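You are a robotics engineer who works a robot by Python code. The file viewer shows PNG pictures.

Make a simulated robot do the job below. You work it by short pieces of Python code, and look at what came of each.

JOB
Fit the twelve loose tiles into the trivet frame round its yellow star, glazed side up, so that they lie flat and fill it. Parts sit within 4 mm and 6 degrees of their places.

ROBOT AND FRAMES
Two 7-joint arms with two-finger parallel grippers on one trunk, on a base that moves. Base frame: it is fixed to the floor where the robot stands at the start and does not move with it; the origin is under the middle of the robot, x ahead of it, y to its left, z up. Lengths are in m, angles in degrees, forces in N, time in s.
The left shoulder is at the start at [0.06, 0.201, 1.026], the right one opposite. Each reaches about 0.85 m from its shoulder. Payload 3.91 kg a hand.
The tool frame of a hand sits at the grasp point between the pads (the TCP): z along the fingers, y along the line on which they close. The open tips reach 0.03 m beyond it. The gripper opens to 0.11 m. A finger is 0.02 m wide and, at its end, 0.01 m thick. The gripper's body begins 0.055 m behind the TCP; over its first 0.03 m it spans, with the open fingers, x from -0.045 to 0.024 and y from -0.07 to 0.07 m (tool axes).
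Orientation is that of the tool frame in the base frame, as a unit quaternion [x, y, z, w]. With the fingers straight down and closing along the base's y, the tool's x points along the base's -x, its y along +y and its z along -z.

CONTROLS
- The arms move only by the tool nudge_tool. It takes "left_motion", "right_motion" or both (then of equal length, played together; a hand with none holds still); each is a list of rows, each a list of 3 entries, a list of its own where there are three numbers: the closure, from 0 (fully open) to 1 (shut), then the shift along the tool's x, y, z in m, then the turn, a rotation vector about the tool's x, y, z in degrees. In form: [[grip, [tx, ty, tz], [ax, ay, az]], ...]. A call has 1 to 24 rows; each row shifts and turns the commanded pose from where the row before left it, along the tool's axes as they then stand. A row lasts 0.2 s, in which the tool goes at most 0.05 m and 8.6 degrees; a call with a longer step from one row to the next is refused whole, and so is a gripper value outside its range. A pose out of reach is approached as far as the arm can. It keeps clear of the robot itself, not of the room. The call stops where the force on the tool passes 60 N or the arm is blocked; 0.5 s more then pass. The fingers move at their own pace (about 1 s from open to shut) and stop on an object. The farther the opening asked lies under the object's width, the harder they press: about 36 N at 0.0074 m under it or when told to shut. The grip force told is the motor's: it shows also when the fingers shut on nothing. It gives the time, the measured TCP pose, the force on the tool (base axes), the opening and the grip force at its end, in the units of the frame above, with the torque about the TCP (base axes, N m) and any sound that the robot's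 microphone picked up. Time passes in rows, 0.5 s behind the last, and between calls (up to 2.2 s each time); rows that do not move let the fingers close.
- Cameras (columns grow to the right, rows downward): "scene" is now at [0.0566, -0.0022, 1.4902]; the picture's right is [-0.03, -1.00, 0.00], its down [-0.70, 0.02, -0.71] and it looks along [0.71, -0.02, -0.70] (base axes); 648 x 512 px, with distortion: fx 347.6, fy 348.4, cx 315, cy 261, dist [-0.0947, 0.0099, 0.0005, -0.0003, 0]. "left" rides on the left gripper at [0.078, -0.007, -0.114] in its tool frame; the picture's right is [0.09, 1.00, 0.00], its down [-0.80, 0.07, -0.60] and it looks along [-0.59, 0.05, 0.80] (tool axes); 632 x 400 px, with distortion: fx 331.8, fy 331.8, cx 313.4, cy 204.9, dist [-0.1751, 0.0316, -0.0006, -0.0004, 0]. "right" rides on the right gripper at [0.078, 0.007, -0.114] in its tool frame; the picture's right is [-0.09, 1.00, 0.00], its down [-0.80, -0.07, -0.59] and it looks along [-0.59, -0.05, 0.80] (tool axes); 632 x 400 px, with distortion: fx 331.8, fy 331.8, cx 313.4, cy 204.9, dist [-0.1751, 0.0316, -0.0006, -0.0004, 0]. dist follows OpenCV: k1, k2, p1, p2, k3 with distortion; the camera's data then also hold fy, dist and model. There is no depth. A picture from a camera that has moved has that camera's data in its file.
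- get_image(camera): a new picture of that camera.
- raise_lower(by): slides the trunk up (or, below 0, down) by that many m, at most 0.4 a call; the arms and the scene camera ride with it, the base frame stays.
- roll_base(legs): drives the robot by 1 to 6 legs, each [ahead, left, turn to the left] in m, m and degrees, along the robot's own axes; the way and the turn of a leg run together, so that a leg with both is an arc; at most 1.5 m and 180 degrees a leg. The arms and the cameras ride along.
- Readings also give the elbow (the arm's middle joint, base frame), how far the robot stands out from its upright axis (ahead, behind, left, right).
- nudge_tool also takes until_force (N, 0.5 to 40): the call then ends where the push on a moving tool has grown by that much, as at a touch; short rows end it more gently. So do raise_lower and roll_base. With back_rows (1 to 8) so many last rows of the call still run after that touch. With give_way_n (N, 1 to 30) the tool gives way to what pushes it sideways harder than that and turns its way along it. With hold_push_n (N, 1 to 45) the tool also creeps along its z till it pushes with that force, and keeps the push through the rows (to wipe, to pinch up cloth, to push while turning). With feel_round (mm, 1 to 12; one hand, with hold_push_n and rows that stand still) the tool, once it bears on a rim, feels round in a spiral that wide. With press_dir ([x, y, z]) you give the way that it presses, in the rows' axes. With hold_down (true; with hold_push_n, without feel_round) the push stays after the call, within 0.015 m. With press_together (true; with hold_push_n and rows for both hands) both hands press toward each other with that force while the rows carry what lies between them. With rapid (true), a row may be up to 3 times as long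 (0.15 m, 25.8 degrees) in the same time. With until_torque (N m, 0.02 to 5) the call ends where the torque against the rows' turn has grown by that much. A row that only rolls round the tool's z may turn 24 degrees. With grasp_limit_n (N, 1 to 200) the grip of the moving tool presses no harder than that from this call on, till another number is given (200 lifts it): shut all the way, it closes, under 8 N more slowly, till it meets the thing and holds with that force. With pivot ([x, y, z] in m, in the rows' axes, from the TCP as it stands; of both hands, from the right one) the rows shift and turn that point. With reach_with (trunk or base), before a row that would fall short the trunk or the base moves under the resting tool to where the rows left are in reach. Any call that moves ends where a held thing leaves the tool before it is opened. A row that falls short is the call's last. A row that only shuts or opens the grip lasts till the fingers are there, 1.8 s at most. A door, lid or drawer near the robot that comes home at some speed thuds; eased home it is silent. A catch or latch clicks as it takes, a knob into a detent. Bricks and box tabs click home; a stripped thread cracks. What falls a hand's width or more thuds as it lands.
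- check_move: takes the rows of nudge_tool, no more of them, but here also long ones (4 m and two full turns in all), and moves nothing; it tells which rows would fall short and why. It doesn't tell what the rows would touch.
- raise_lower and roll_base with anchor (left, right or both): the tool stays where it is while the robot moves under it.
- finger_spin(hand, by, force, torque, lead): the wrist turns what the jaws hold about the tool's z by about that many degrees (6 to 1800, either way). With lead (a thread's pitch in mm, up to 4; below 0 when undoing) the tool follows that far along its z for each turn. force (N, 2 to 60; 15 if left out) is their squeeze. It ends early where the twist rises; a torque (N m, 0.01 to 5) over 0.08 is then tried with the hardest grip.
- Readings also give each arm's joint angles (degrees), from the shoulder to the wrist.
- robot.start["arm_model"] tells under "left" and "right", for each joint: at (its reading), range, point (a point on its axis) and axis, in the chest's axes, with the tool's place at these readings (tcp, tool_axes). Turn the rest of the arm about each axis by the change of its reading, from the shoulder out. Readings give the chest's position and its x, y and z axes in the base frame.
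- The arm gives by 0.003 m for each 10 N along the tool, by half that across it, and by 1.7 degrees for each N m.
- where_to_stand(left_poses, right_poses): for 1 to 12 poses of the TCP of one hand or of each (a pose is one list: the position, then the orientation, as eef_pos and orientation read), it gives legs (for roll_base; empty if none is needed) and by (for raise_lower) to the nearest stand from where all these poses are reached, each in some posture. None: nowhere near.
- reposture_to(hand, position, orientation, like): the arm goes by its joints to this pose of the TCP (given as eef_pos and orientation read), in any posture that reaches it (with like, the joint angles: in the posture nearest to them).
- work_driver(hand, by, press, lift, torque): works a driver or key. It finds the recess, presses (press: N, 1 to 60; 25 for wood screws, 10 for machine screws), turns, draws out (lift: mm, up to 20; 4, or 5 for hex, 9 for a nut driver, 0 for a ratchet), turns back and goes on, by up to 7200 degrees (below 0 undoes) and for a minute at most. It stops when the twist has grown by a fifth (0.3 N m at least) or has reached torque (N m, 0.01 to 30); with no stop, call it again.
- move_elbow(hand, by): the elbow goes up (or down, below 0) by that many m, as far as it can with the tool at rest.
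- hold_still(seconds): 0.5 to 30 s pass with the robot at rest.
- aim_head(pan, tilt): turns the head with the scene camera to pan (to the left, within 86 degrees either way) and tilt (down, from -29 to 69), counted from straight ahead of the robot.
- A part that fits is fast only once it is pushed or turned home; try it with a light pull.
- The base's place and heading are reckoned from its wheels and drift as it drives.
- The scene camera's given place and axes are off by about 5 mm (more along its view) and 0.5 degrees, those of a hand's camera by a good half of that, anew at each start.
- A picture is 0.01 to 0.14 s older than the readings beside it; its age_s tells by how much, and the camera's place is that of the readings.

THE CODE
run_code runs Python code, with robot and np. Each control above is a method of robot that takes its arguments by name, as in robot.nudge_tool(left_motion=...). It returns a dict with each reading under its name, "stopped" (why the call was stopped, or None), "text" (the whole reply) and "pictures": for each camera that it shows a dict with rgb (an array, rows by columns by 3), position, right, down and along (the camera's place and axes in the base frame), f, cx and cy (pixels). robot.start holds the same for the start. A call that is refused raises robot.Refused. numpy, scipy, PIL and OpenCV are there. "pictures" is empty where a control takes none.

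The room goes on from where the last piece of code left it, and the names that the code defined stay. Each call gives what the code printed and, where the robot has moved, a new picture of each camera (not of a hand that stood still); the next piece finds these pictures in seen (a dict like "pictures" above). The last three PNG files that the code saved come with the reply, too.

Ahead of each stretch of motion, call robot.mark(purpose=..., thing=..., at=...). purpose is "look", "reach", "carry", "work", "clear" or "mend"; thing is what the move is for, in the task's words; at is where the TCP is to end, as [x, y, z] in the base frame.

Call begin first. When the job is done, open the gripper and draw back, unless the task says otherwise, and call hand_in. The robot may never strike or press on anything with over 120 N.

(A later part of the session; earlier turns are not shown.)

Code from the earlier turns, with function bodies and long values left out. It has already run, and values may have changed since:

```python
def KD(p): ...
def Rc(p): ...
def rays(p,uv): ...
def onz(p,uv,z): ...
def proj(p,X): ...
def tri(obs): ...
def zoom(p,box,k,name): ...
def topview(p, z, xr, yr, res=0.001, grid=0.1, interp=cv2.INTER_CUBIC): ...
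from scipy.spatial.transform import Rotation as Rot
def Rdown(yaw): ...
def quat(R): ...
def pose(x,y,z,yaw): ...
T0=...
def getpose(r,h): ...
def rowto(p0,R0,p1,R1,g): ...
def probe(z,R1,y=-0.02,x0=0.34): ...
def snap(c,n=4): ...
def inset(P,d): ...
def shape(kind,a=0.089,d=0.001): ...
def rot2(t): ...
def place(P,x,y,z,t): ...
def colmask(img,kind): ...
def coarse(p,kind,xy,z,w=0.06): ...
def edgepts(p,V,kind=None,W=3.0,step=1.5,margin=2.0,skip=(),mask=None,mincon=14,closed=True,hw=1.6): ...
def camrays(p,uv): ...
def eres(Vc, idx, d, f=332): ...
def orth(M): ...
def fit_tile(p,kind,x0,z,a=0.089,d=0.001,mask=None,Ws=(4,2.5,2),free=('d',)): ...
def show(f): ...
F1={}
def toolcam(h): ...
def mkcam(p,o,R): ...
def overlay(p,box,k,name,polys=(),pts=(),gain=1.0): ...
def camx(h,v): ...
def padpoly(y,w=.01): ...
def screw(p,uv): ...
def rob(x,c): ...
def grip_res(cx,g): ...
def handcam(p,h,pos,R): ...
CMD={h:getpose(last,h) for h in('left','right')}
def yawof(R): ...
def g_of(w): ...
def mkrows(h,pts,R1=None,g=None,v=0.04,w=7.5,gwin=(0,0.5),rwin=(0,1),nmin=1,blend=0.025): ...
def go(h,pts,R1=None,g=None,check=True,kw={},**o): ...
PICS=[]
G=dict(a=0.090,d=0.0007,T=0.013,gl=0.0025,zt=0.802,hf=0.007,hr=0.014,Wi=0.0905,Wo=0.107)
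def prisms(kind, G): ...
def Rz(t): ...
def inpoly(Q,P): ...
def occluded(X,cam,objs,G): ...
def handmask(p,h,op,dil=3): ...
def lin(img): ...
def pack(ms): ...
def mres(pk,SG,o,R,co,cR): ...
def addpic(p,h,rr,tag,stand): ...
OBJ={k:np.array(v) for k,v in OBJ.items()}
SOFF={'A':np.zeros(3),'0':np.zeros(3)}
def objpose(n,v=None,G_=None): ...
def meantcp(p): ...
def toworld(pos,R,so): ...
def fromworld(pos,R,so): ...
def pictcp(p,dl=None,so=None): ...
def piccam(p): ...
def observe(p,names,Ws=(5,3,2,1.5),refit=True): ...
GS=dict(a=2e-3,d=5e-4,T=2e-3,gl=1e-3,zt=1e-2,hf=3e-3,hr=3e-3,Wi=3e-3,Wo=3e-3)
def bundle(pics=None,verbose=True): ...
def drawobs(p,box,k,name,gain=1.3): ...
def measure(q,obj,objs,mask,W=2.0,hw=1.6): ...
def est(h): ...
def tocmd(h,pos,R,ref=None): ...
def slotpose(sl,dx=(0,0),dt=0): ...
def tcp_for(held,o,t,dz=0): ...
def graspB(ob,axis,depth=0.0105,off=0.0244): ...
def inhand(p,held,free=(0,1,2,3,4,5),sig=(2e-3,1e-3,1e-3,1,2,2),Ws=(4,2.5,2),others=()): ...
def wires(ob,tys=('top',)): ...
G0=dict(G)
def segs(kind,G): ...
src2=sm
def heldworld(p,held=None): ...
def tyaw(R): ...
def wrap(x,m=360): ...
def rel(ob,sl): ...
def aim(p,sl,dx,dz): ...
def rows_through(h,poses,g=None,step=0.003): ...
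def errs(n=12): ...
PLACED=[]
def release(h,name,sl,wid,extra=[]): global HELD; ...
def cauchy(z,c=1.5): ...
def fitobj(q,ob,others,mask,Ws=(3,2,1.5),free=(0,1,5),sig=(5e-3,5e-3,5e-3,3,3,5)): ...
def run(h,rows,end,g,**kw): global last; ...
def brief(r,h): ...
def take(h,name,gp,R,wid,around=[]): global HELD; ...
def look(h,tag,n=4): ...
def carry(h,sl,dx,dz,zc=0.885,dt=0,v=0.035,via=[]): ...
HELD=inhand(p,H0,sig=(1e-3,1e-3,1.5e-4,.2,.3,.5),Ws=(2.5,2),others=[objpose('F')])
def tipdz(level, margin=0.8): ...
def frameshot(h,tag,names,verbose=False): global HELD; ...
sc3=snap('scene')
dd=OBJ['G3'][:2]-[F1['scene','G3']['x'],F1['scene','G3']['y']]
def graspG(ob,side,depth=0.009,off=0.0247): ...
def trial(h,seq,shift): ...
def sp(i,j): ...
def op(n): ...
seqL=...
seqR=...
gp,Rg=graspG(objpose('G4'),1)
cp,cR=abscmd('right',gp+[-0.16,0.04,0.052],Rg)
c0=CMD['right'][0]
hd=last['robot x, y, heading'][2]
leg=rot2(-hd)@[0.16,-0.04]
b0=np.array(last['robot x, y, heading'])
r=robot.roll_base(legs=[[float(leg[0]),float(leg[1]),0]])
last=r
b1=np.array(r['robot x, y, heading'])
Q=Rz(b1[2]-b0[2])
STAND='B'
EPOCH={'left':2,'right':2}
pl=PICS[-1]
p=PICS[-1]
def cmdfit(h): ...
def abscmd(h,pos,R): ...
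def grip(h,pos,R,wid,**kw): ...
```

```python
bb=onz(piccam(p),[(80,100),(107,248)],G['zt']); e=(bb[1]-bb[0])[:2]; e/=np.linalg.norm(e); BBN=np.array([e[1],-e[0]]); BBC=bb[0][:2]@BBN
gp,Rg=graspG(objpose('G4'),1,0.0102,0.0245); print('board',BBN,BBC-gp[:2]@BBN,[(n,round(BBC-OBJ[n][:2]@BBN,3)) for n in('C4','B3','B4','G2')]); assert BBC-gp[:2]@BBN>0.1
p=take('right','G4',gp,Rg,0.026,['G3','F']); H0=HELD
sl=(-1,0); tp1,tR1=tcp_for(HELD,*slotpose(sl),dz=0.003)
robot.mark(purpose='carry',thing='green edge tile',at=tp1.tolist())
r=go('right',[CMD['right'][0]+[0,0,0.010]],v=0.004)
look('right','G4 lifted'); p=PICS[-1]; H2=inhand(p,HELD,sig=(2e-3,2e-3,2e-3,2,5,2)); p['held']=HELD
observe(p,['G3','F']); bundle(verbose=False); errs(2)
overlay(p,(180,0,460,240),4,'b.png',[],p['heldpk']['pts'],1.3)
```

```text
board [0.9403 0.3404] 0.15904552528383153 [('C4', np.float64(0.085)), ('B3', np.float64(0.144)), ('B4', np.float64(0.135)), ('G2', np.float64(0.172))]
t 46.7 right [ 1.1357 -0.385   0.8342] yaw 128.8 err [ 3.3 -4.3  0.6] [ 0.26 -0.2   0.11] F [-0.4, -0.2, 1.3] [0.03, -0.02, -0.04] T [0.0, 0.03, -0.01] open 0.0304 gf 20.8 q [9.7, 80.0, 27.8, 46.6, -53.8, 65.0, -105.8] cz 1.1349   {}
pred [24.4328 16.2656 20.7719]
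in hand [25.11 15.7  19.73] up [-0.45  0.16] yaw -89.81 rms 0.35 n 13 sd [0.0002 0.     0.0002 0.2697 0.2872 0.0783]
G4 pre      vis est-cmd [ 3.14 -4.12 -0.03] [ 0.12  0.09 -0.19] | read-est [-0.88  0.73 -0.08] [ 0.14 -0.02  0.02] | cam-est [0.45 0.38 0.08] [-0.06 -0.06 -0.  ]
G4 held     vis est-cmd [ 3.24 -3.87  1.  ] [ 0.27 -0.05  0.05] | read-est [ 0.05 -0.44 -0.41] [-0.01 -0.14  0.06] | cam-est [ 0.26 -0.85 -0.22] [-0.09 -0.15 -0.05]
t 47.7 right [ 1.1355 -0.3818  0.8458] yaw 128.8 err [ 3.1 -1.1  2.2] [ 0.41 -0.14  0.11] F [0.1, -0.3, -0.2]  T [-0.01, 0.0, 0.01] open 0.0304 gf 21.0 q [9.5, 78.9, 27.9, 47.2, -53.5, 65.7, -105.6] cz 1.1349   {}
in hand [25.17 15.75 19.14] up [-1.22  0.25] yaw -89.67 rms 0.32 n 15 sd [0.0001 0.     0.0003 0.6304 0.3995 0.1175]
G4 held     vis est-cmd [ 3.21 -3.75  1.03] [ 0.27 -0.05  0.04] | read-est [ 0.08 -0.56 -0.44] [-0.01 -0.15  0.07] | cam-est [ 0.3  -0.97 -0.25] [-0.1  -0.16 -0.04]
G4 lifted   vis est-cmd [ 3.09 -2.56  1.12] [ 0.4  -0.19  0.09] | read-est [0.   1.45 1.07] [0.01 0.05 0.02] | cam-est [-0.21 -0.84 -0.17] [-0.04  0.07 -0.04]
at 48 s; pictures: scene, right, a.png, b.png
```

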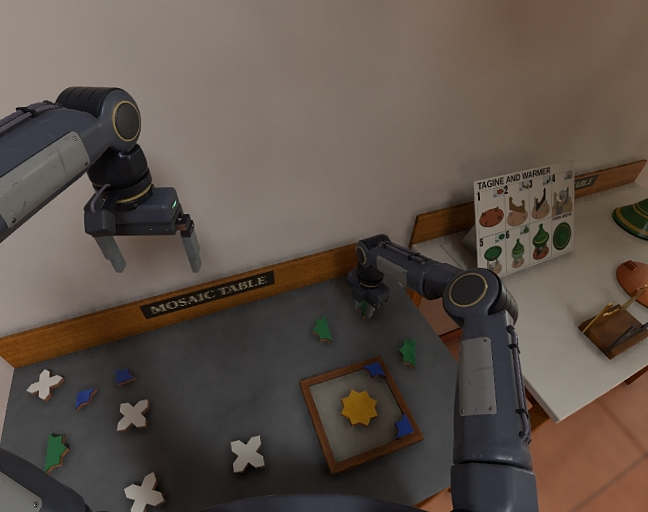

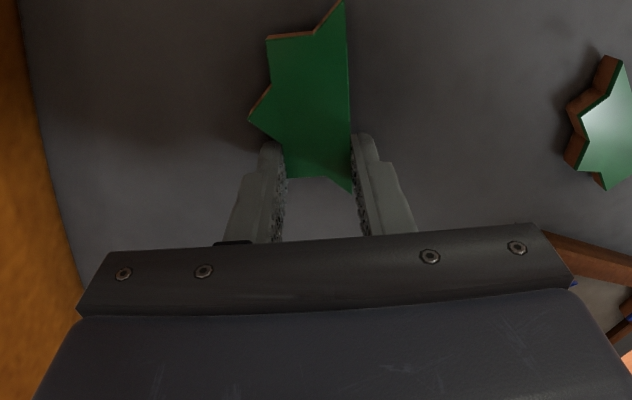

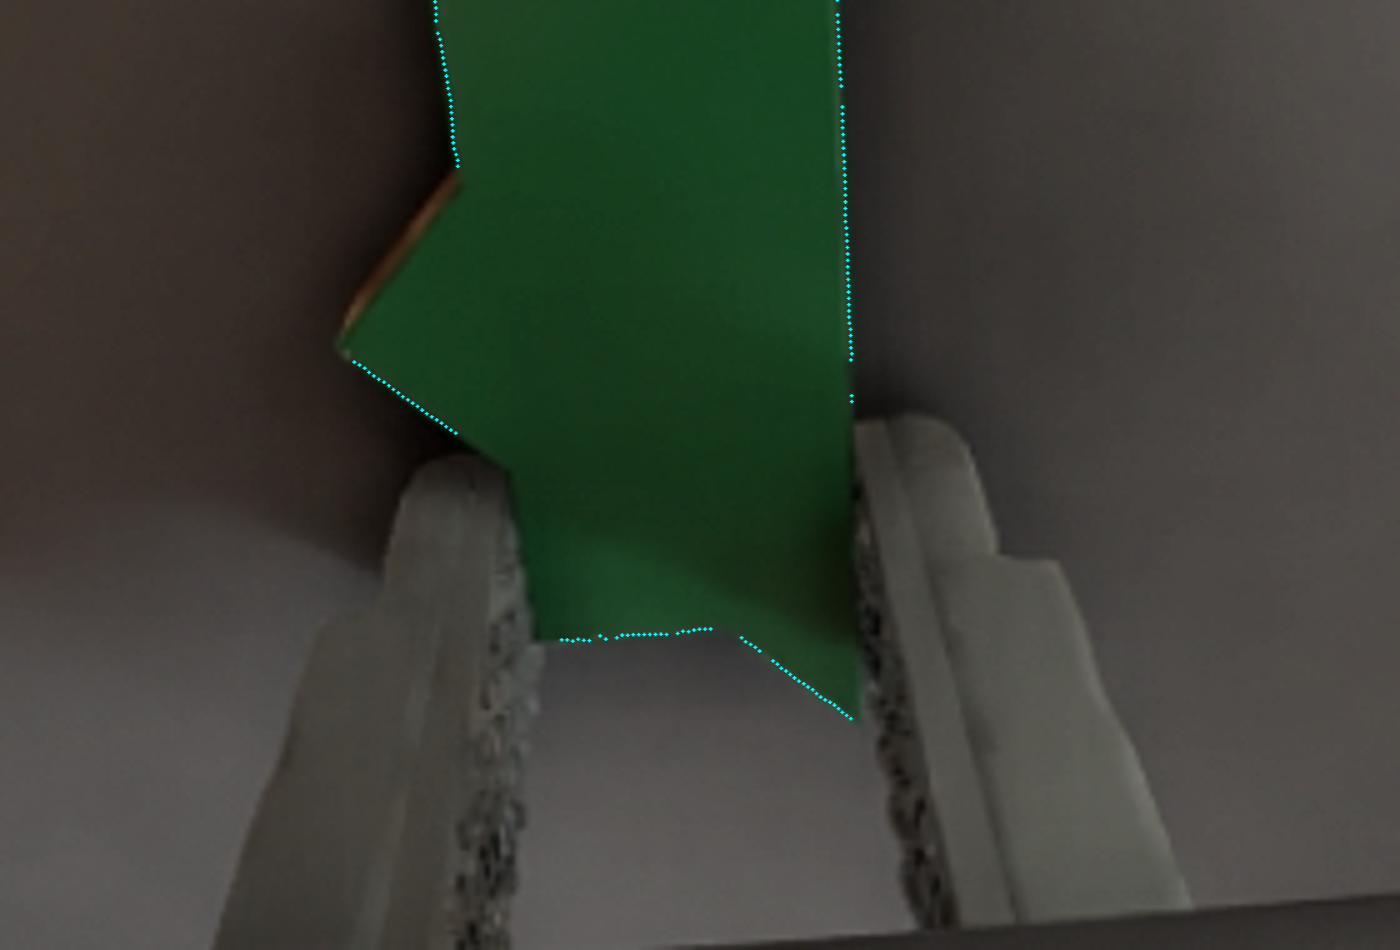

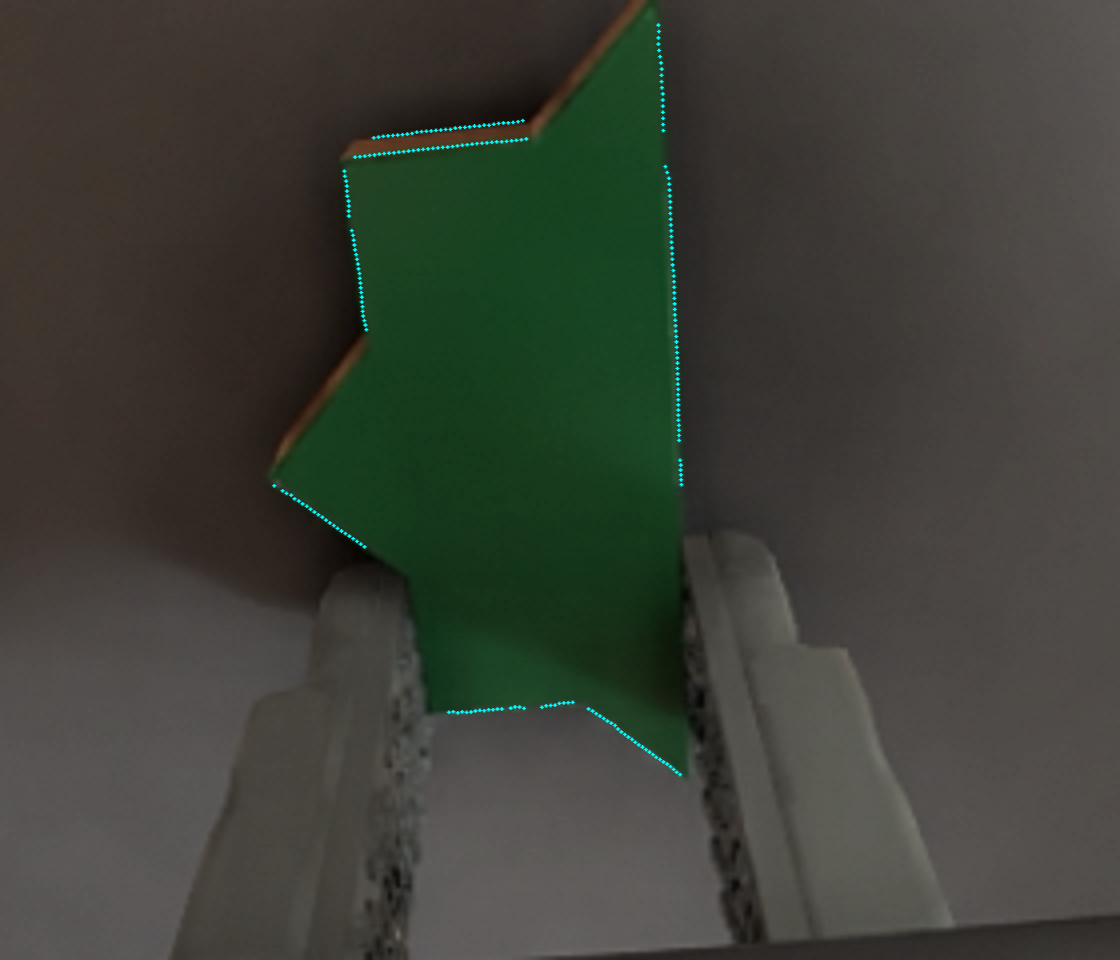

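```python
ph=PICS[-2]; tp,tR=pictcp(ph); ob=objpose('G4'); pred=('G',tR.T@(ob[1]-tp),tR.T@ob[2])
H0=inhand(ph,pred,sig=(2e-3,2e-3,2e-4,.2,.2,2),Ws=(4,2)); print([(k[1],k[2],round(v,2)) for k,v in zip(ph['heldpk']['keys'],ph['heldpk']['res'].tolist())])
HELD=H0
r=carry('right',sl,(0,0),18.5,zc=0.89)
if not r['stopped']:
    p=frameshot('right','G4 hover',['F','B1@','B2@']); print(rel(heldworld(p),sl))
    print([(k[1],k[2],round(v,2)) for k,v in zip(p['heldpk']['keys'],p['heldpk']['res'].tolist())])
    H2=inhand(p,H0,sig=(2e-3,2e-3,2e-3,2,5,2))
```

```text
in hand [24.71 15.64 20.51] up [-0.17  0.  ] yaw -89.91 rms 0.67 n 13 sd [0.0001 0.     0.0002 0.191  0.1843 0.0873]
[(2, 'top', 0.01), (2, 'top', 0.31), (4, 'top', 0.23), (4, 'top', 0.11), (6, 'top', -0.05), (6, 'top', -0.02), (7, 'top', -0.05), (7, 'top', 0.01), (8, 'top', 0.84), (8, 'top', 0.65), (8, 'top', 0.45), (1, 'bot', 1.58), (1, 'bot', 1.38)]
t 51.3 right [ 0.7811 -0.3369  0.8661] yaw 107.2 err [ 1.5 -3.3  1.8] [ 0.3  -0.21 -0.15] F [-0.4, 0.3, -1.2]  T [-0.01, -0.03, 0.0] open 0.0304 gf 21.1 q [-5.1, 49.3, 9.3, 133.3, -86.4, 26.7, -9.6] cz 1.1346   {}
G4 hover dl [ 0.87 -0.1  -0.58  0.11 -0.04 -0.04] {'F': (46, 0.26), 'B1@': (8, 0.12)}
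in hand [24.74 15.86 20.41] up [-0.4   0.12] yaw -89.84 rms 0.65 n 11 sd [0.0001 0.     0.0001 0.19   0.2432 0.0807]
G4 hover    vis est-cmd [ 2.32 -3.51  1.13] [ 0.38 -0.12 -0.16] | read-est [-0.82  0.21  0.69] [-0.09 -0.09  0.01] | cam-est [-0.93 -0.01  0.47] [-0.14  0.17  0.07]
[-0.37 -0.08 19.04 -0.23]
[(4, 'top', 0.41), (4, 'top', 0.12), (6, 'top', -0.08), (6, 'top', -0.07), (7, 'top', 0.18), (7, 'top', -0.03), (8, 'top', 0.31), (8, 'top', 0.12), (8, 'top', -0.05), (1, 'bot', 1.49), (1, 'bot', 1.46)]
in hand [25.37 15.77 18.07] up [-1.88 -1.64] yaw -90.08 rms 0.24 n 13 sd [0.0001 0.     0.0005 0.8085 0.5655 0.1138]
at 51 s; pictures: scene, right, a.png
```

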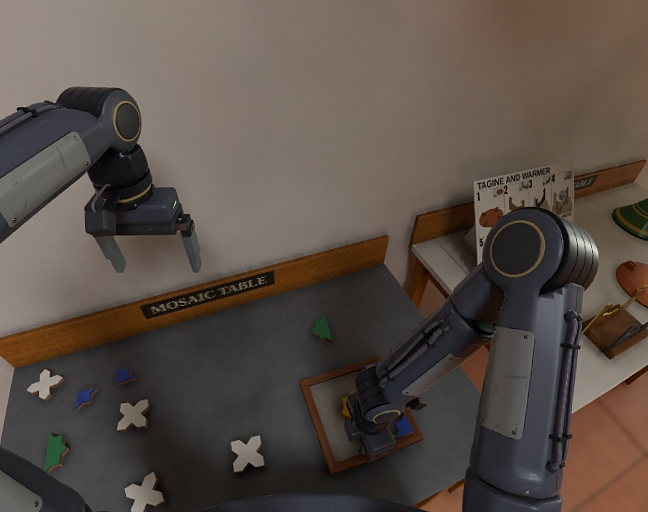

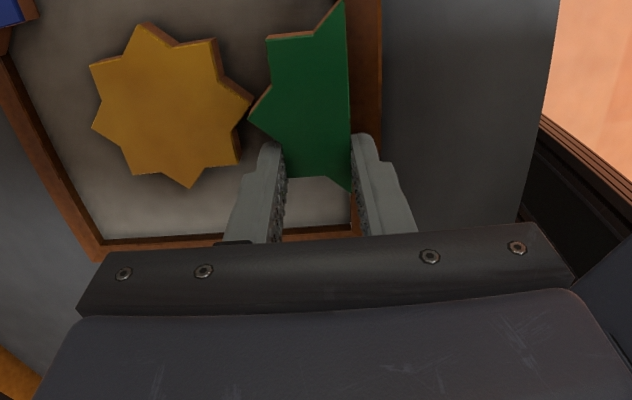

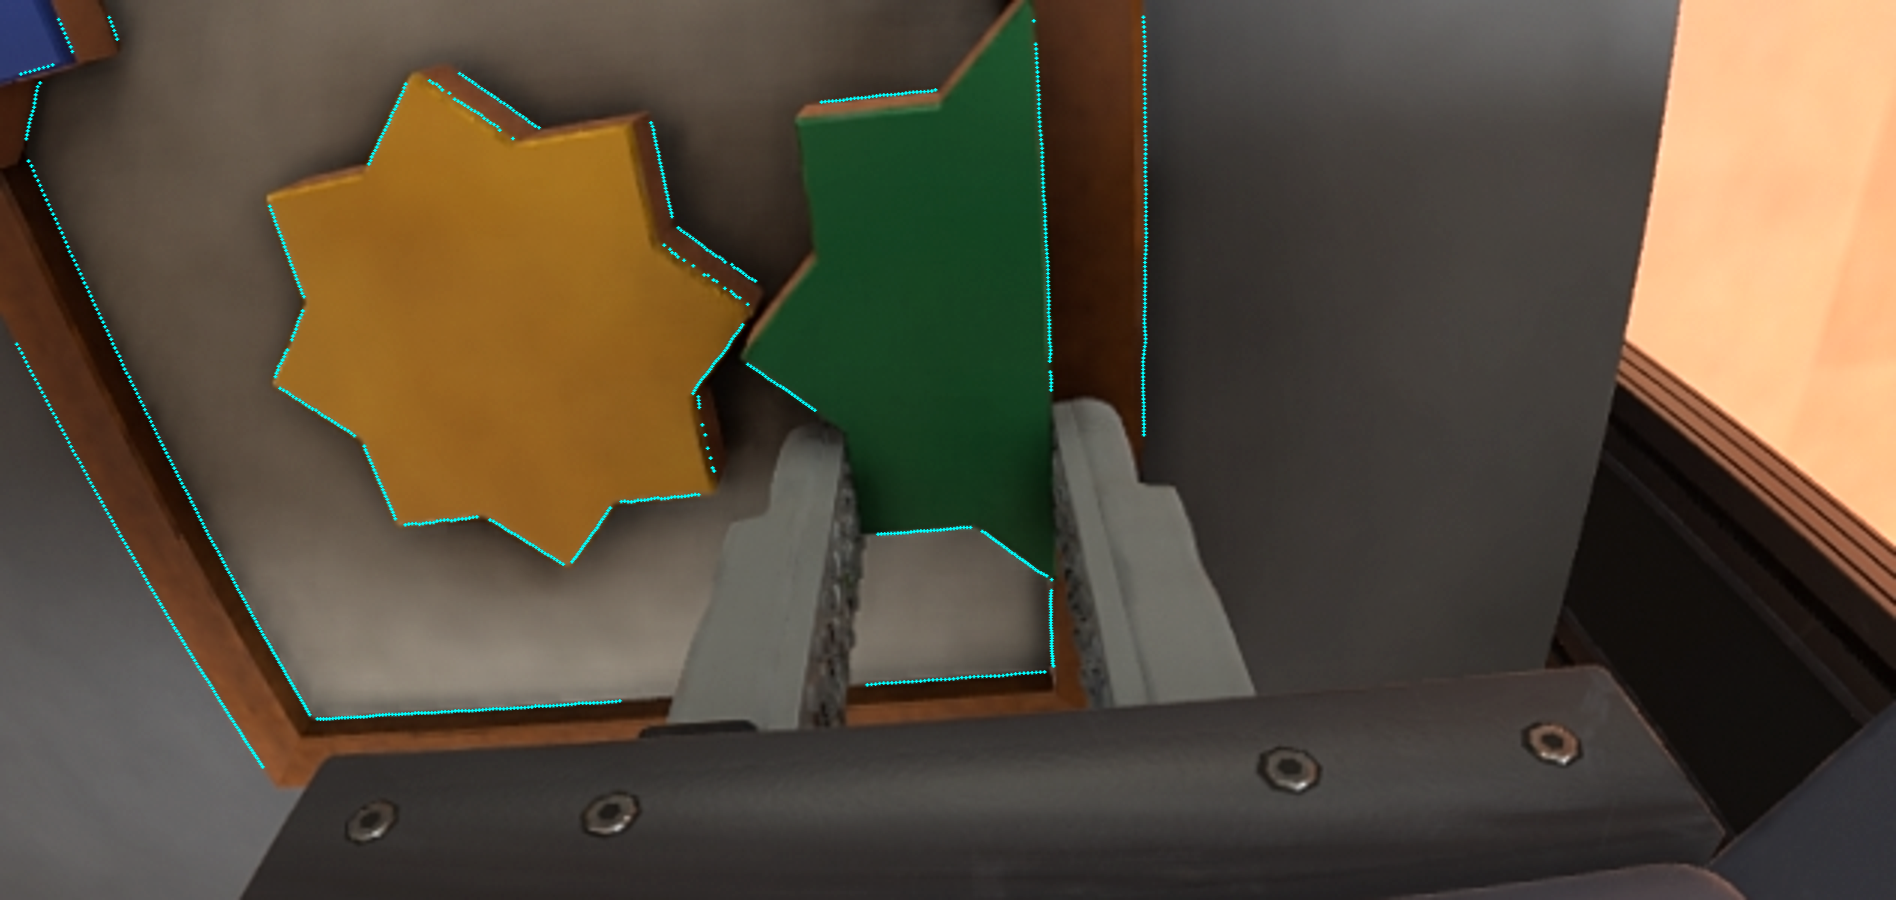

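```python
class SD(dict): pass
_segs=segs
def segs(kind,G):
    o=SD(_segs(kind,G)); o.bias={'top':G['pt']*1e3,'hi':G['pt']*1e3,'gl':G['pg']*1e3,'bot':G['pb']*1e3}; return o
def mres(pk,SG,o,R,co,cR):
    if not pk['keys']: return np.zeros(0)
    AB=np.array([SG[k] for k in pk['keys']]); C=(AB@R.T+o-co)@cR.T; N=np.cross(C[:,0],C[:,1]); N/=np.linalg.norm(N,axis=1,keepdims=True)
    return (N*pk['ray']).sum(1)*332-np.array([SG.bias[k[2]] if k[0]==0 else 0 for k in pk['keys']])
G.update(tp=0,pt=0,pg=0,pb=0); GS.pop('tp'); GS.update(pt=1e-4,pg=3e-4,pb=3e-4); G0.update(pt=0,pg=0,pb=0)
bundle()
tp,tR=pictcp(ph); ob=objpose('G4'); H0=inhand(ph,('G',tR.T@(ob[1]-tp),tR.T@ob[2]),sig=(2e-3,2e-3,3e-4,.2,.2,2),Ws=(4,2))
HELD=inhand(p,H0,sig=(1e-3,1e-3,1.5e-4,.2,.3,.5),Ws=(3,2)); p['held']=HELD; print(rel(heldworld(p),sl))
def mixcmd(h,pos,R,k=0.6):
    a,A=tocmd(h,pos,R); b,B=abscmd(h,pos,R); return k*a+(1-k)*b,orth(k*A+(1-k)*B)
enddz=tipdz(-6.3); print(enddz)
W=[aim(p,sl,(0.2,0),15),aim(p,sl,(0.1,0),6.5),aim(p,sl,(-1.1,0),enddz)]
r=run('right',*rows_through('right',[mixcmd('right',*w) for w in W],step=0.003),until_force=4)
p=frameshot('right','G4 low',['F','B1@','B2@']); print(rel(heldworld(p),sl))
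```

```text
chi2/n 0.53 a=89.46(0.12) d=0.80(0.03) T=14.98(0.13) gl=3.62(0.15) zt=798.60(0.32) hf=12.30(0.09) hr=19.54(0.10) Wi=90.16(0.07) Wo=107.80(0.07) b=0.15(0.13) co=2.02(0.03) ci=1.13(0.12) pt=0.12(0.03) pg=-0.09(0.07) pb=-0.27(0.04)
CX {'left': array([ 0.14,  0.13, -0.12,  0.06,  0.03, -0.09]), 'right': array([-3.08, -2.34,  1.88, -0.19,  0.04,  0.23])} {'A': array([0., 0., 0.]), '0': array([ 0.56,  0.26, -0.24]), 'B': array([-0.91,  0.87,  0.2 ])}
  right B2 free [ 0.12  0.07  0.29  0.12 -0.14 -0.06] {'F': (31, 0.19), 'B1@': (16, 0.24), 'B2@': (12, 0.23)}
  left standB [-0.25  0.05  0.61 -0.    0.09 -0.01] {'F': (19, 0.52), 'B3': (8, 0.13), 'B4': (10, 0.39), 'C4': (30, 0.2), 'C3': (10, 0.1), 'G2': (12, 0.28), 'G3': (20, 0.21), 'B1@': (14, 0.44)}
  right G4 pre [-0.12 -0.43  0.04 -0.03  0.08 -0.01] {'G4': (13, 0.18), 'G3': (29, 0.22), 'F': (11, 0.19), 'B2@': (16, 0.27)}
  right G4 held [-0.41  0.81  0.41  0.05  0.17 -0.02] {'G3': (22, 0.14), 'F': (8, 0.23)}
  right G4 lifted [-0.12 -0.27 -0.38  0.01 -0.05  0.01] {'G3': (24, 0.14), 'F': (10, 0.18)}
  right G4 hover [ 0.9  -0.16 -0.58  0.16 -0.05 -0.05] {'F': (46, 0.35), 'B1@': (8, 0.08)}
in hand [24.99 15.63 20.14] up [-0.15  0.14] yaw -89.85 rms 0.84 n 19 sd [0.0001 0.     0.0002 0.1853 0.1776 0.0831]
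in hand [25.08 15.78 19.95] up [-0.36  0.38] yaw -89.79 rms 0.92 n 17 sd [0.0001 0.     0.0001 0.1789 0.2159 0.0774]
[-0.49 -0.49 19.49 -0.26]
4.550749197108306
t 53.0 right [ 0.7804 -0.3369  0.8521] yaw 107.7 err [ 1.8 -3.5  2.7] [0.29 0.08 0.05] F [-0.4, -0.1, 0.3]  T [0.04, 0.02, 0.01] open 0.0304 gf 21.2 q [-4.3, 52.4, 8.9, 132.6, -92.1, 26.7, -5.0] cz 1.1346   {}
G4 low dl [ 0.24 -0.18 -0.71  0.02 -0.13 -0.04] {'F': (53, 0.36), 'B1@': (2, 0.07)}
in hand [25.14 15.77 19.97] up [-0.44  0.4 ] yaw -89.96 rms 0.9 n 19 sd [0.0001 0.     0.0001 0.1777 0.2078 0.0784]
G4 low      vis est-cmd [ 2.29 -2.97  2.01] [ 0.34 -0.01 -0.04] | read-est [-0.45 -0.52  0.66] [-0.05  0.09  0.1 ] | cam-est [-0.04  0.89  0.76] [ 0.    0.17 -0.01]
[-1.05  0.36  5.51  0.23]
at 53 s; pictures: scene, right, a.png
```

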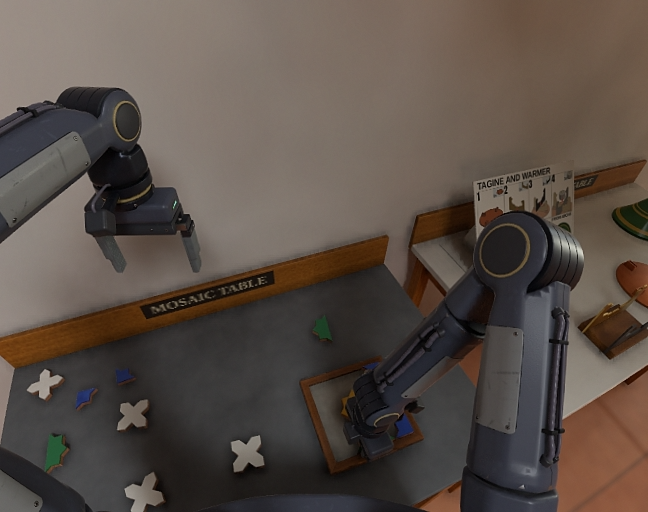

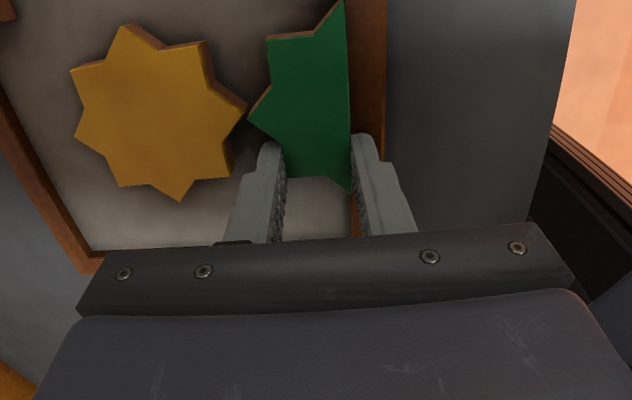

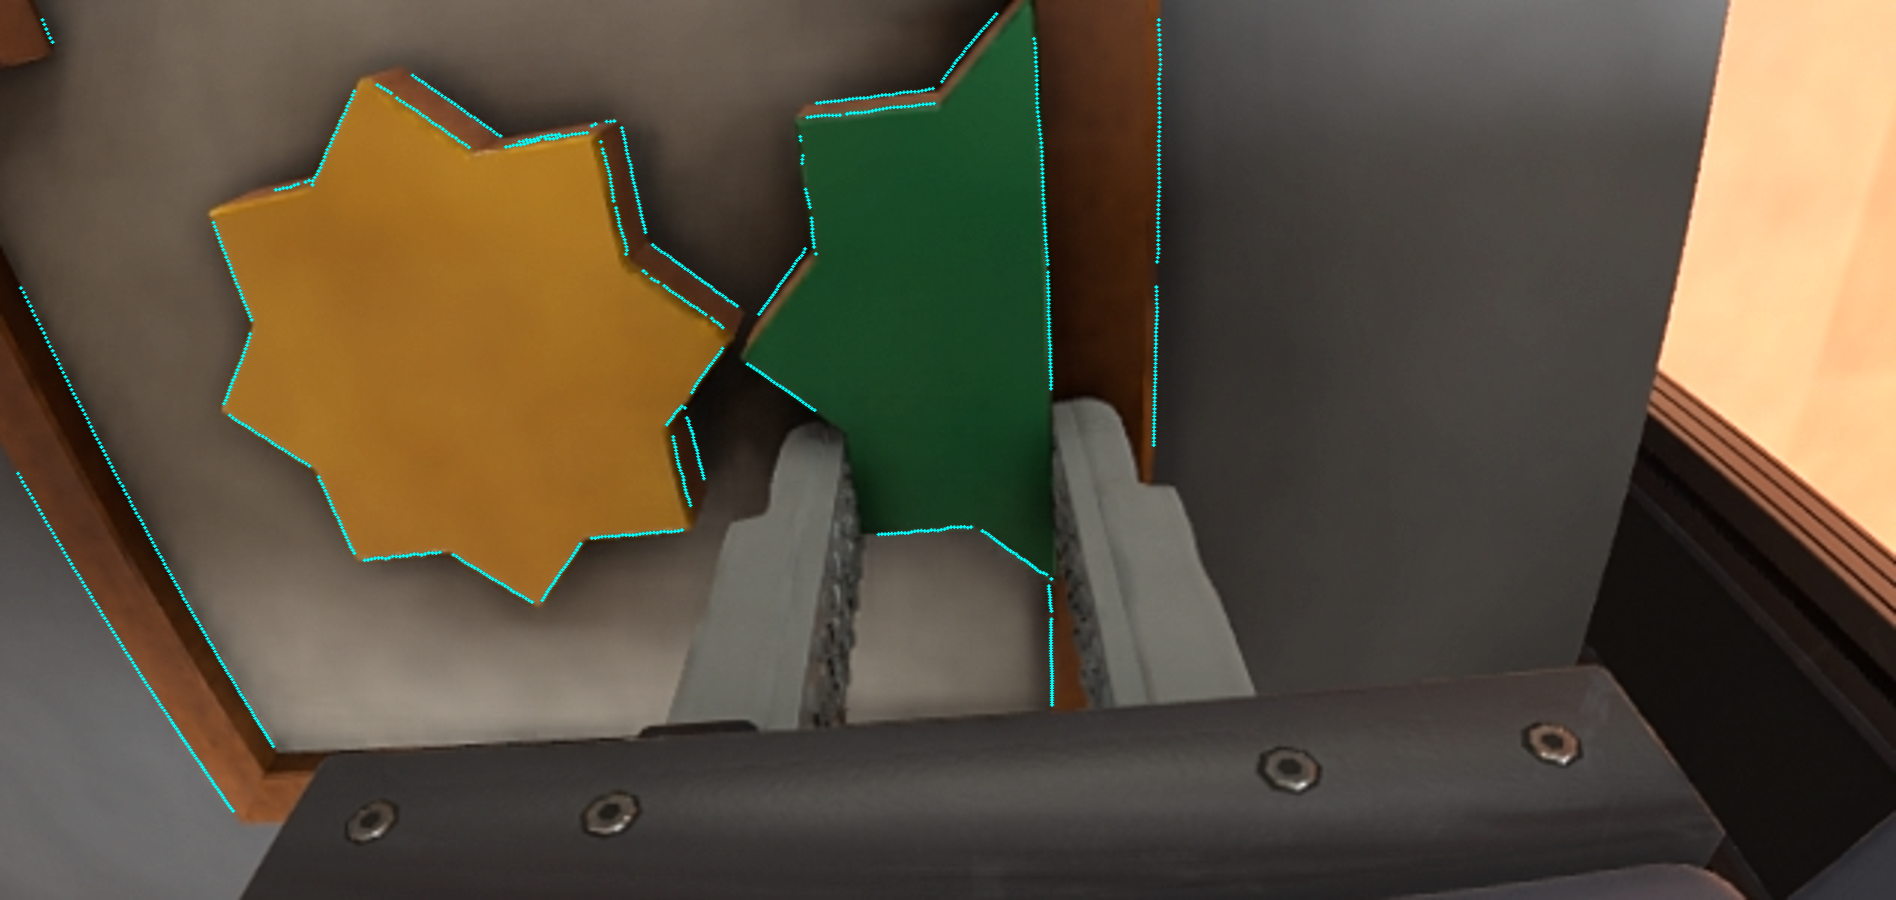

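```python
print([(k[1],k[2],round(v,2)) for k,v in zip(p['heldpk']['keys'],p['heldpk']['res'].tolist())])
robot.mark(purpose='clear',thing='green edge tile',at=(CMD['right'][0]+[0,0,0.04]).tolist())
p=release('right','G4',sl,0.041)
for n in('G4@','F'): print([(k[0],k[1],k[2],round(v,2)) for k,v in zip(p['obs'][n]['keys'],p['obs'][n]['res'].tolist())])
overlay(piccam(p),(60,0,400,210),5,'b.png',wires(objpose('F'),('top','bot'))[:2]+wires(objpose('G4@'),('top','bot')),[],1.6)
```

```text
[(2, 'top', -0.08), (2, 'top', 0.37), (4, 'top', 0.19), (4, 'top', 0.05), (6, 'top', 0.04), (6, 'top', -0.1), (7, 'top', 0.16), (7, 'top', -0.05), (8, 'top', 0.41), (8, 'top', 0.2), (8, 'top', 0.0), (1, 'gl', -0.28), (1, 'gl', -0.44), (0, 'bot', 1.89), (0, 'bot', 1.79), (1, 'bot', 0.46), (1, 'bot', 0.13), (3, 'bot', 2.17), (3, 'bot', 1.72)]
t 53.8 right [ 0.7803 -0.3366  0.8517] yaw 107.7 err [ 1.7 -3.2  2.3] [0.36 0.18 0.12] F [0.3, -0.1, -0.3] [-0.14, -0.25, -0.67] T [0.01, 0.03, 0.05] open 0.0414 gf 0.1 q [-4.4, 52.5, 8.9, 132.6, -92.1, 26.7, -5.1] cz 1.1346   {}
G4 free dl [ 0.18 -0.24 -0.78  0.02 -0.16 -0.04] {'F': (49, 0.35), 'B1@': (2, 0.03), 'G4@': (19, 0.68)}
G4 free     vis est-cmd [ 2.15 -2.7   1.54] [ 0.37  0.04 -0.  ] | read-est [-0.41 -0.5   0.72] [-0.    0.14  0.12] | cam-est [0.05 0.98 0.83] [-0.04  0.19 -0.04]
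B1@ [ 0.45 -0.92  0.   -0.56] seen
B2@ [-0.41 -1.03  0.   -0.21] 
G4@ [-0.94  1.13  0.    0.28] seen
free fit [-1.02  0.83  1.01  0.14] tilt [-0.2  0.7] 0.7590584716817522 [0.     0.0001 0.0003 0.489  0.4509 0.063 ]
[(0, 2, 'top', 0.04), (0, 2, 'top', 0.03), (0, 4, 'top', 0.13), (0, 4, 'top', 0.27), (0, 5, 'top', 0.2), (0, 5, 'top', -0.19), (0, 6, 'top', -0.18), (0, 6, 'top', -0.0), (0, 7, 'top', 0.32), (0, 7, 'top', 0.1), (0, 8, 'top', 0.22), (0, 8, 'top', 0.42), (0, 8, 'top', 0.56), (0, 1, 'gl', 0.02), (0, 1, 'gl', 0.02), (0, 0, 'bot', 1.86), (0, 0, 'bot', 1.79), (0, 1, 'bot', 0.88), (0, 1, 'bot', 0.78)]
[(0, 0, 'top', -0.01), (0, 0, 'top', -0.04), (0, 1, 'top', -0.05), (0, 1, 'top', -0.02), (0, 2, 'top', 0.14), (0, 2, 'top', 0.06), (0, 3, 'top', -0.08), (0, 3, 'top', -0.06), (0, 4, 'top', -0.25), (0, 4, 'top', 0.04), (0, 5, 'top', 0.02), (0, 5, 'top', 0.06), (0, 7, 'top', 0.05), (0, 7, 'top', 0.07), (0, 12, 'top', -0.05), (0, 12, 'top', 0.16), (0, 14, 'top', -0.13), (0, 14, 'top', -0.12), (0, 15, 'top', 0.29), (0, 15, 'top', 0.17), (0, 6, 'gl', 0.08), (0, 6, 'gl', 0.27), (0, 9, 'gl', 0.32), (0, 9, 'gl', 0.35), (0, 10, 'gl', 1.26), (0, 10, 'gl', 0.92), (0, 11, 'gl', 0.34), (0, 11, 'gl', 0.2), (0, 6, 'bot', -0.08), (0, 6, 'bot', -0.27), (0, 8, 'bot', -0.35), (0, 8, 'bot', -0.38), (0, 9, 'bot', -0.06), (0, 9, 'bot', -0.14), (0, 11, 'bot', -0.33), (0, 11, 'bot', -0.36), (0, 13, 'bot', -0.6), (0, 13, 'bot', -0.59), (1, 2, 'top', -0.2), (1, 2, 'top', -0.14), (1, 2, 'top', -0.08), (1, 0, 'hi', 0.01), (1, 0, 'hi', 0.04), (1, 0, 'hi', 0.08), (2, 0, 'bot', -0.43), (2, 0, 'bot', -0.14), (2, 2, 'bot', 0.46), (2, 2, 'bot', 0.65), (2, 2, 'bot', 0.8)]
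at 54 s; pictures: scene, right, a.png, b.png
```

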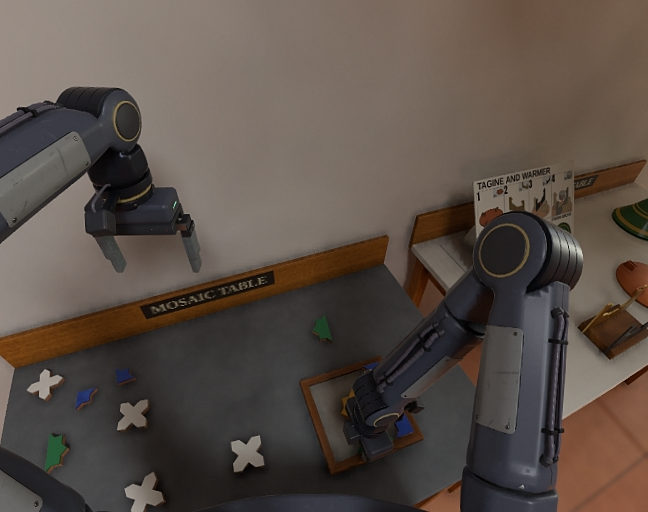

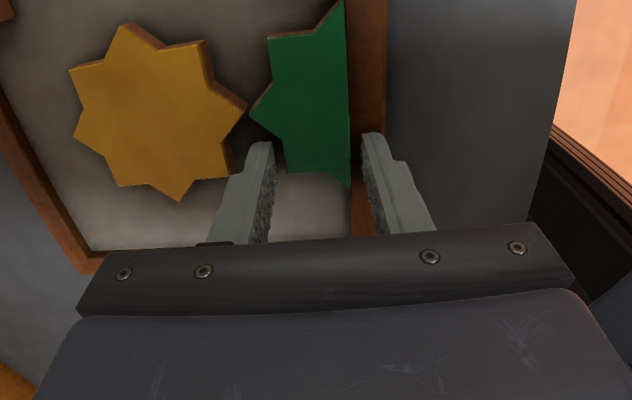

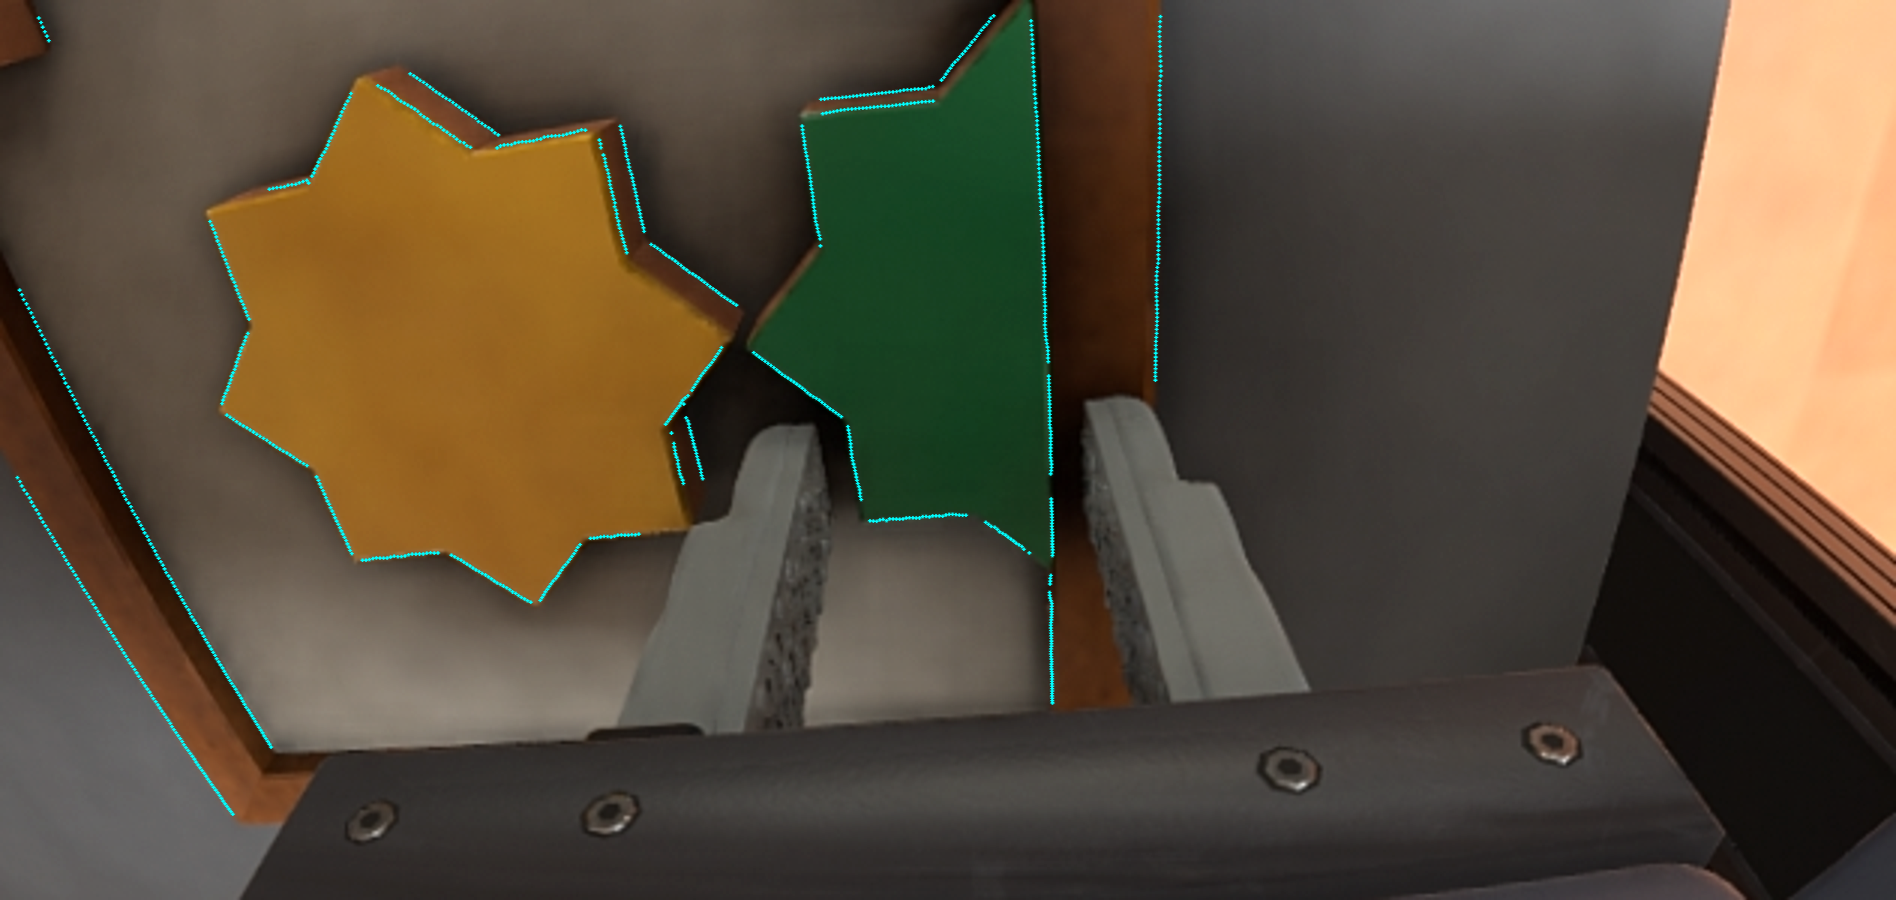

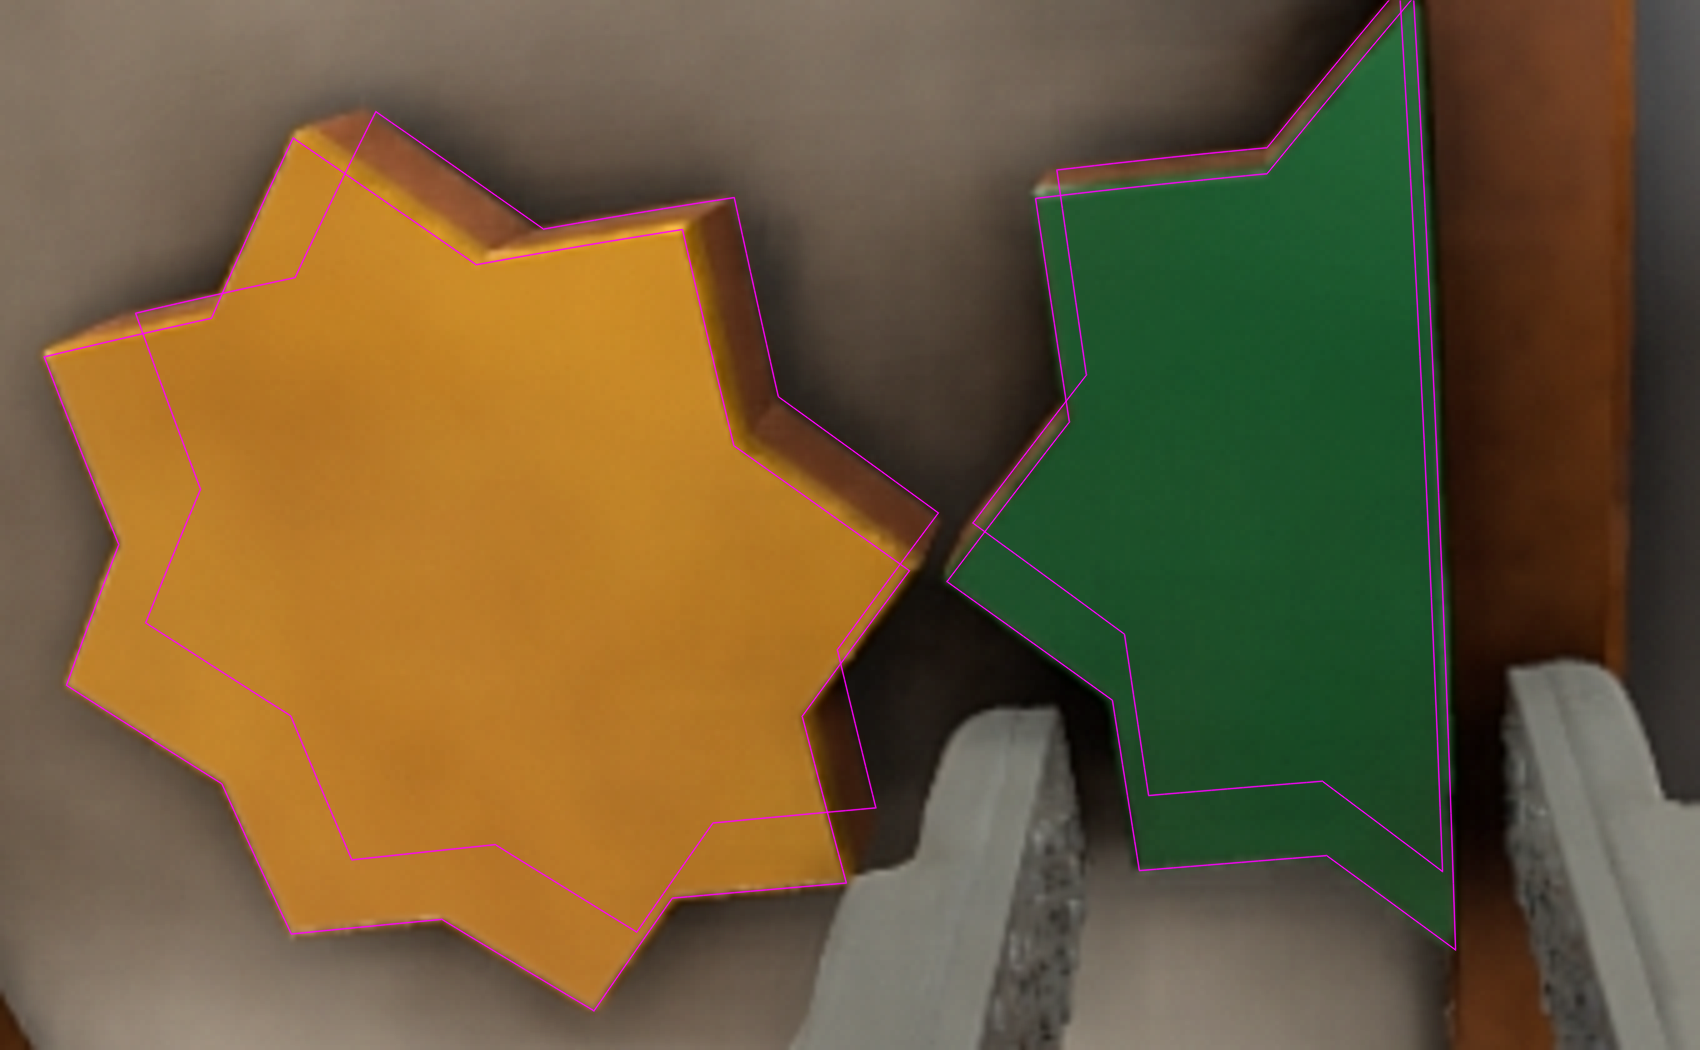

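```python
src3=src2.replace("'gl':0.35 if kind in 'CF' else 0.22","'gl':0.35 if kind in 'CF' else 0.55").replace("band<(4.5 if ty=='gl' else 3.0 if pk==0 else 0.3)","band<(7 if ty=='gl' else 6.5 if pk==0 else 0.3)").replace("0.4/np.sqrt(len(gi)))","0.4/np.sqrt(len(gi)))*(1.6 if (pk==2 and ty=='bot') else 1)")
exec(src3)
import time; t0=time.time()
for p_ in PICS:
    if p_.get('names'): observe(p_,p_['names'],Ws=(2,),refit=False)
bundle(); print(time.time()-t0)
for m,s_ in PLACED: print(m,rel(objpose(m),s_))
def reach(h,name,gp,Rg,thing,wid=0.05,around=[],up=0.04,via=[],hover=0.04):
    cp,cR=abscmd(h,gp+[0,0,hover],Rg); c0=CMD[h][0]
    robot.mark(purpose='reach',thing=thing,at=[float(v) for v in gp])
    r=go(h,[c0+[0,0,up]]+via+[(cp[0],cp[1],c0[2]+up),cp],cR,g_of(wid),v=0.042,w=8.5,rwin=(.1,.97),gwin=(.15,.6),blend=0.012)
    look(h,name+' pre'); p=PICS[-1]; observe(p,[name]+around); bundle(verbose=False); print(name,OBJ[name],{n:(len(k['res']),round(float(np.sqrt(np.mean(k['res']**2))),2)) for n,k in p['obs'].items()}); errs(1)
    drawobs(p,(0,0,632,300),3,'b.png'); return p
gp,Rg=graspG(objpose('G3'),-1,0.0095,0.0245)
p=reach('right','G3',gp,Rg,'second green edge tile',around=['F','B1@','G2'])
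```

```text
chi2/n 0.33 a=89.54(0.11) d=0.70(0.03) T=15.56(0.14) gl=3.63(0.18) zt=798.43(0.31) hf=12.08(0.10) hr=19.64(0.10) Wi=90.16(0.07) Wo=107.78(0.07) b=0.39(0.13) co=2.02(0.03) ci=1.06(0.13) pt=-0.00(0.03) pg=-0.09(0.11) pb=-0.86(0.07)
CX {'left': array([ 0.1 ,  0.03, -0.14,  0.04,  0.04, -0.12]), 'right': array([-3.14, -2.27,  1.85, -0.17,  0.07,  0.25])} {'A': array([0., 0., 0.]), '0': array([ 0.15, -0.29, -0.25]), 'B': array([-0.78,  0.71,  0.18])}
  right G4 pre [-0.24 -0.33  0.19 -0.04  0.07  0.  ] {'G4': (13, 0.16), 'G3': (25, 0.23), 'F': (11, 0.12), 'B2@': (16, 0.29)}
  right G4 held [-0.47  0.8   0.6   0.02  0.13 -0.03] {'G3': (24, 0.2), 'F': (8, 0.16)}
  right G4 lifted [-0.26 -0.29 -0.28 -0.01 -0.07 -0.  ] {'G3': (26, 0.15), 'F': (10, 0.1)}
  right G4 hover [ 0.79  0.08 -0.6   0.08 -0.04 -0.05] {'F': (46, 0.25), 'B1@': (6, 0.14)}
  right G4 low [ 0.24 -0.09 -0.75  0.02 -0.11 -0.01] {'F': (47, 0.17), 'B1@': (2, 0.09)}
  right G4 free [ 0.25 -0.24 -0.75  0.03 -0.12  0.  ] {'F': (45, 0.19), 'B1@': (2, 0.02), 'G4@': (13, 0.21)}
6.797178506851196
B1@ [ 0.31 -0.87  0.   -0.61]
B2@ [-0.32 -0.93  0.   -0.21]
G4@ [-0.91  1.21  0.    0.28]
t 58.0 right [ 1.0304 -0.4908  0.8753] yaw -12.7 err [ 4.2 -3.4  1.3] [ 0.41 -0.12 -0.19] F [0.1, -0.3, 0.9]  T [0.0, -0.03, 0.0] open 0.0499 gf 0.1 q [10.9, 54.4, 2.5, 81.5, -31.6, 45.0, 25.4] cz 1.1343   {}
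G3 [ 1.0011 -0.4998 77.6324] {'G3': (13, 0.07)}
G3 pre      vis est-cmd [ 2.35 -1.64  0.73] [ 0.47 -0.03 -0.23] | read-est [ 1.86 -1.76  0.61] [-0.06 -0.09  0.04] | cam-est [ 0.49 -0.33  0.3 ] [-0.01 -0.    0.08]
at 58 s; pictures: scene, right, b.png
```

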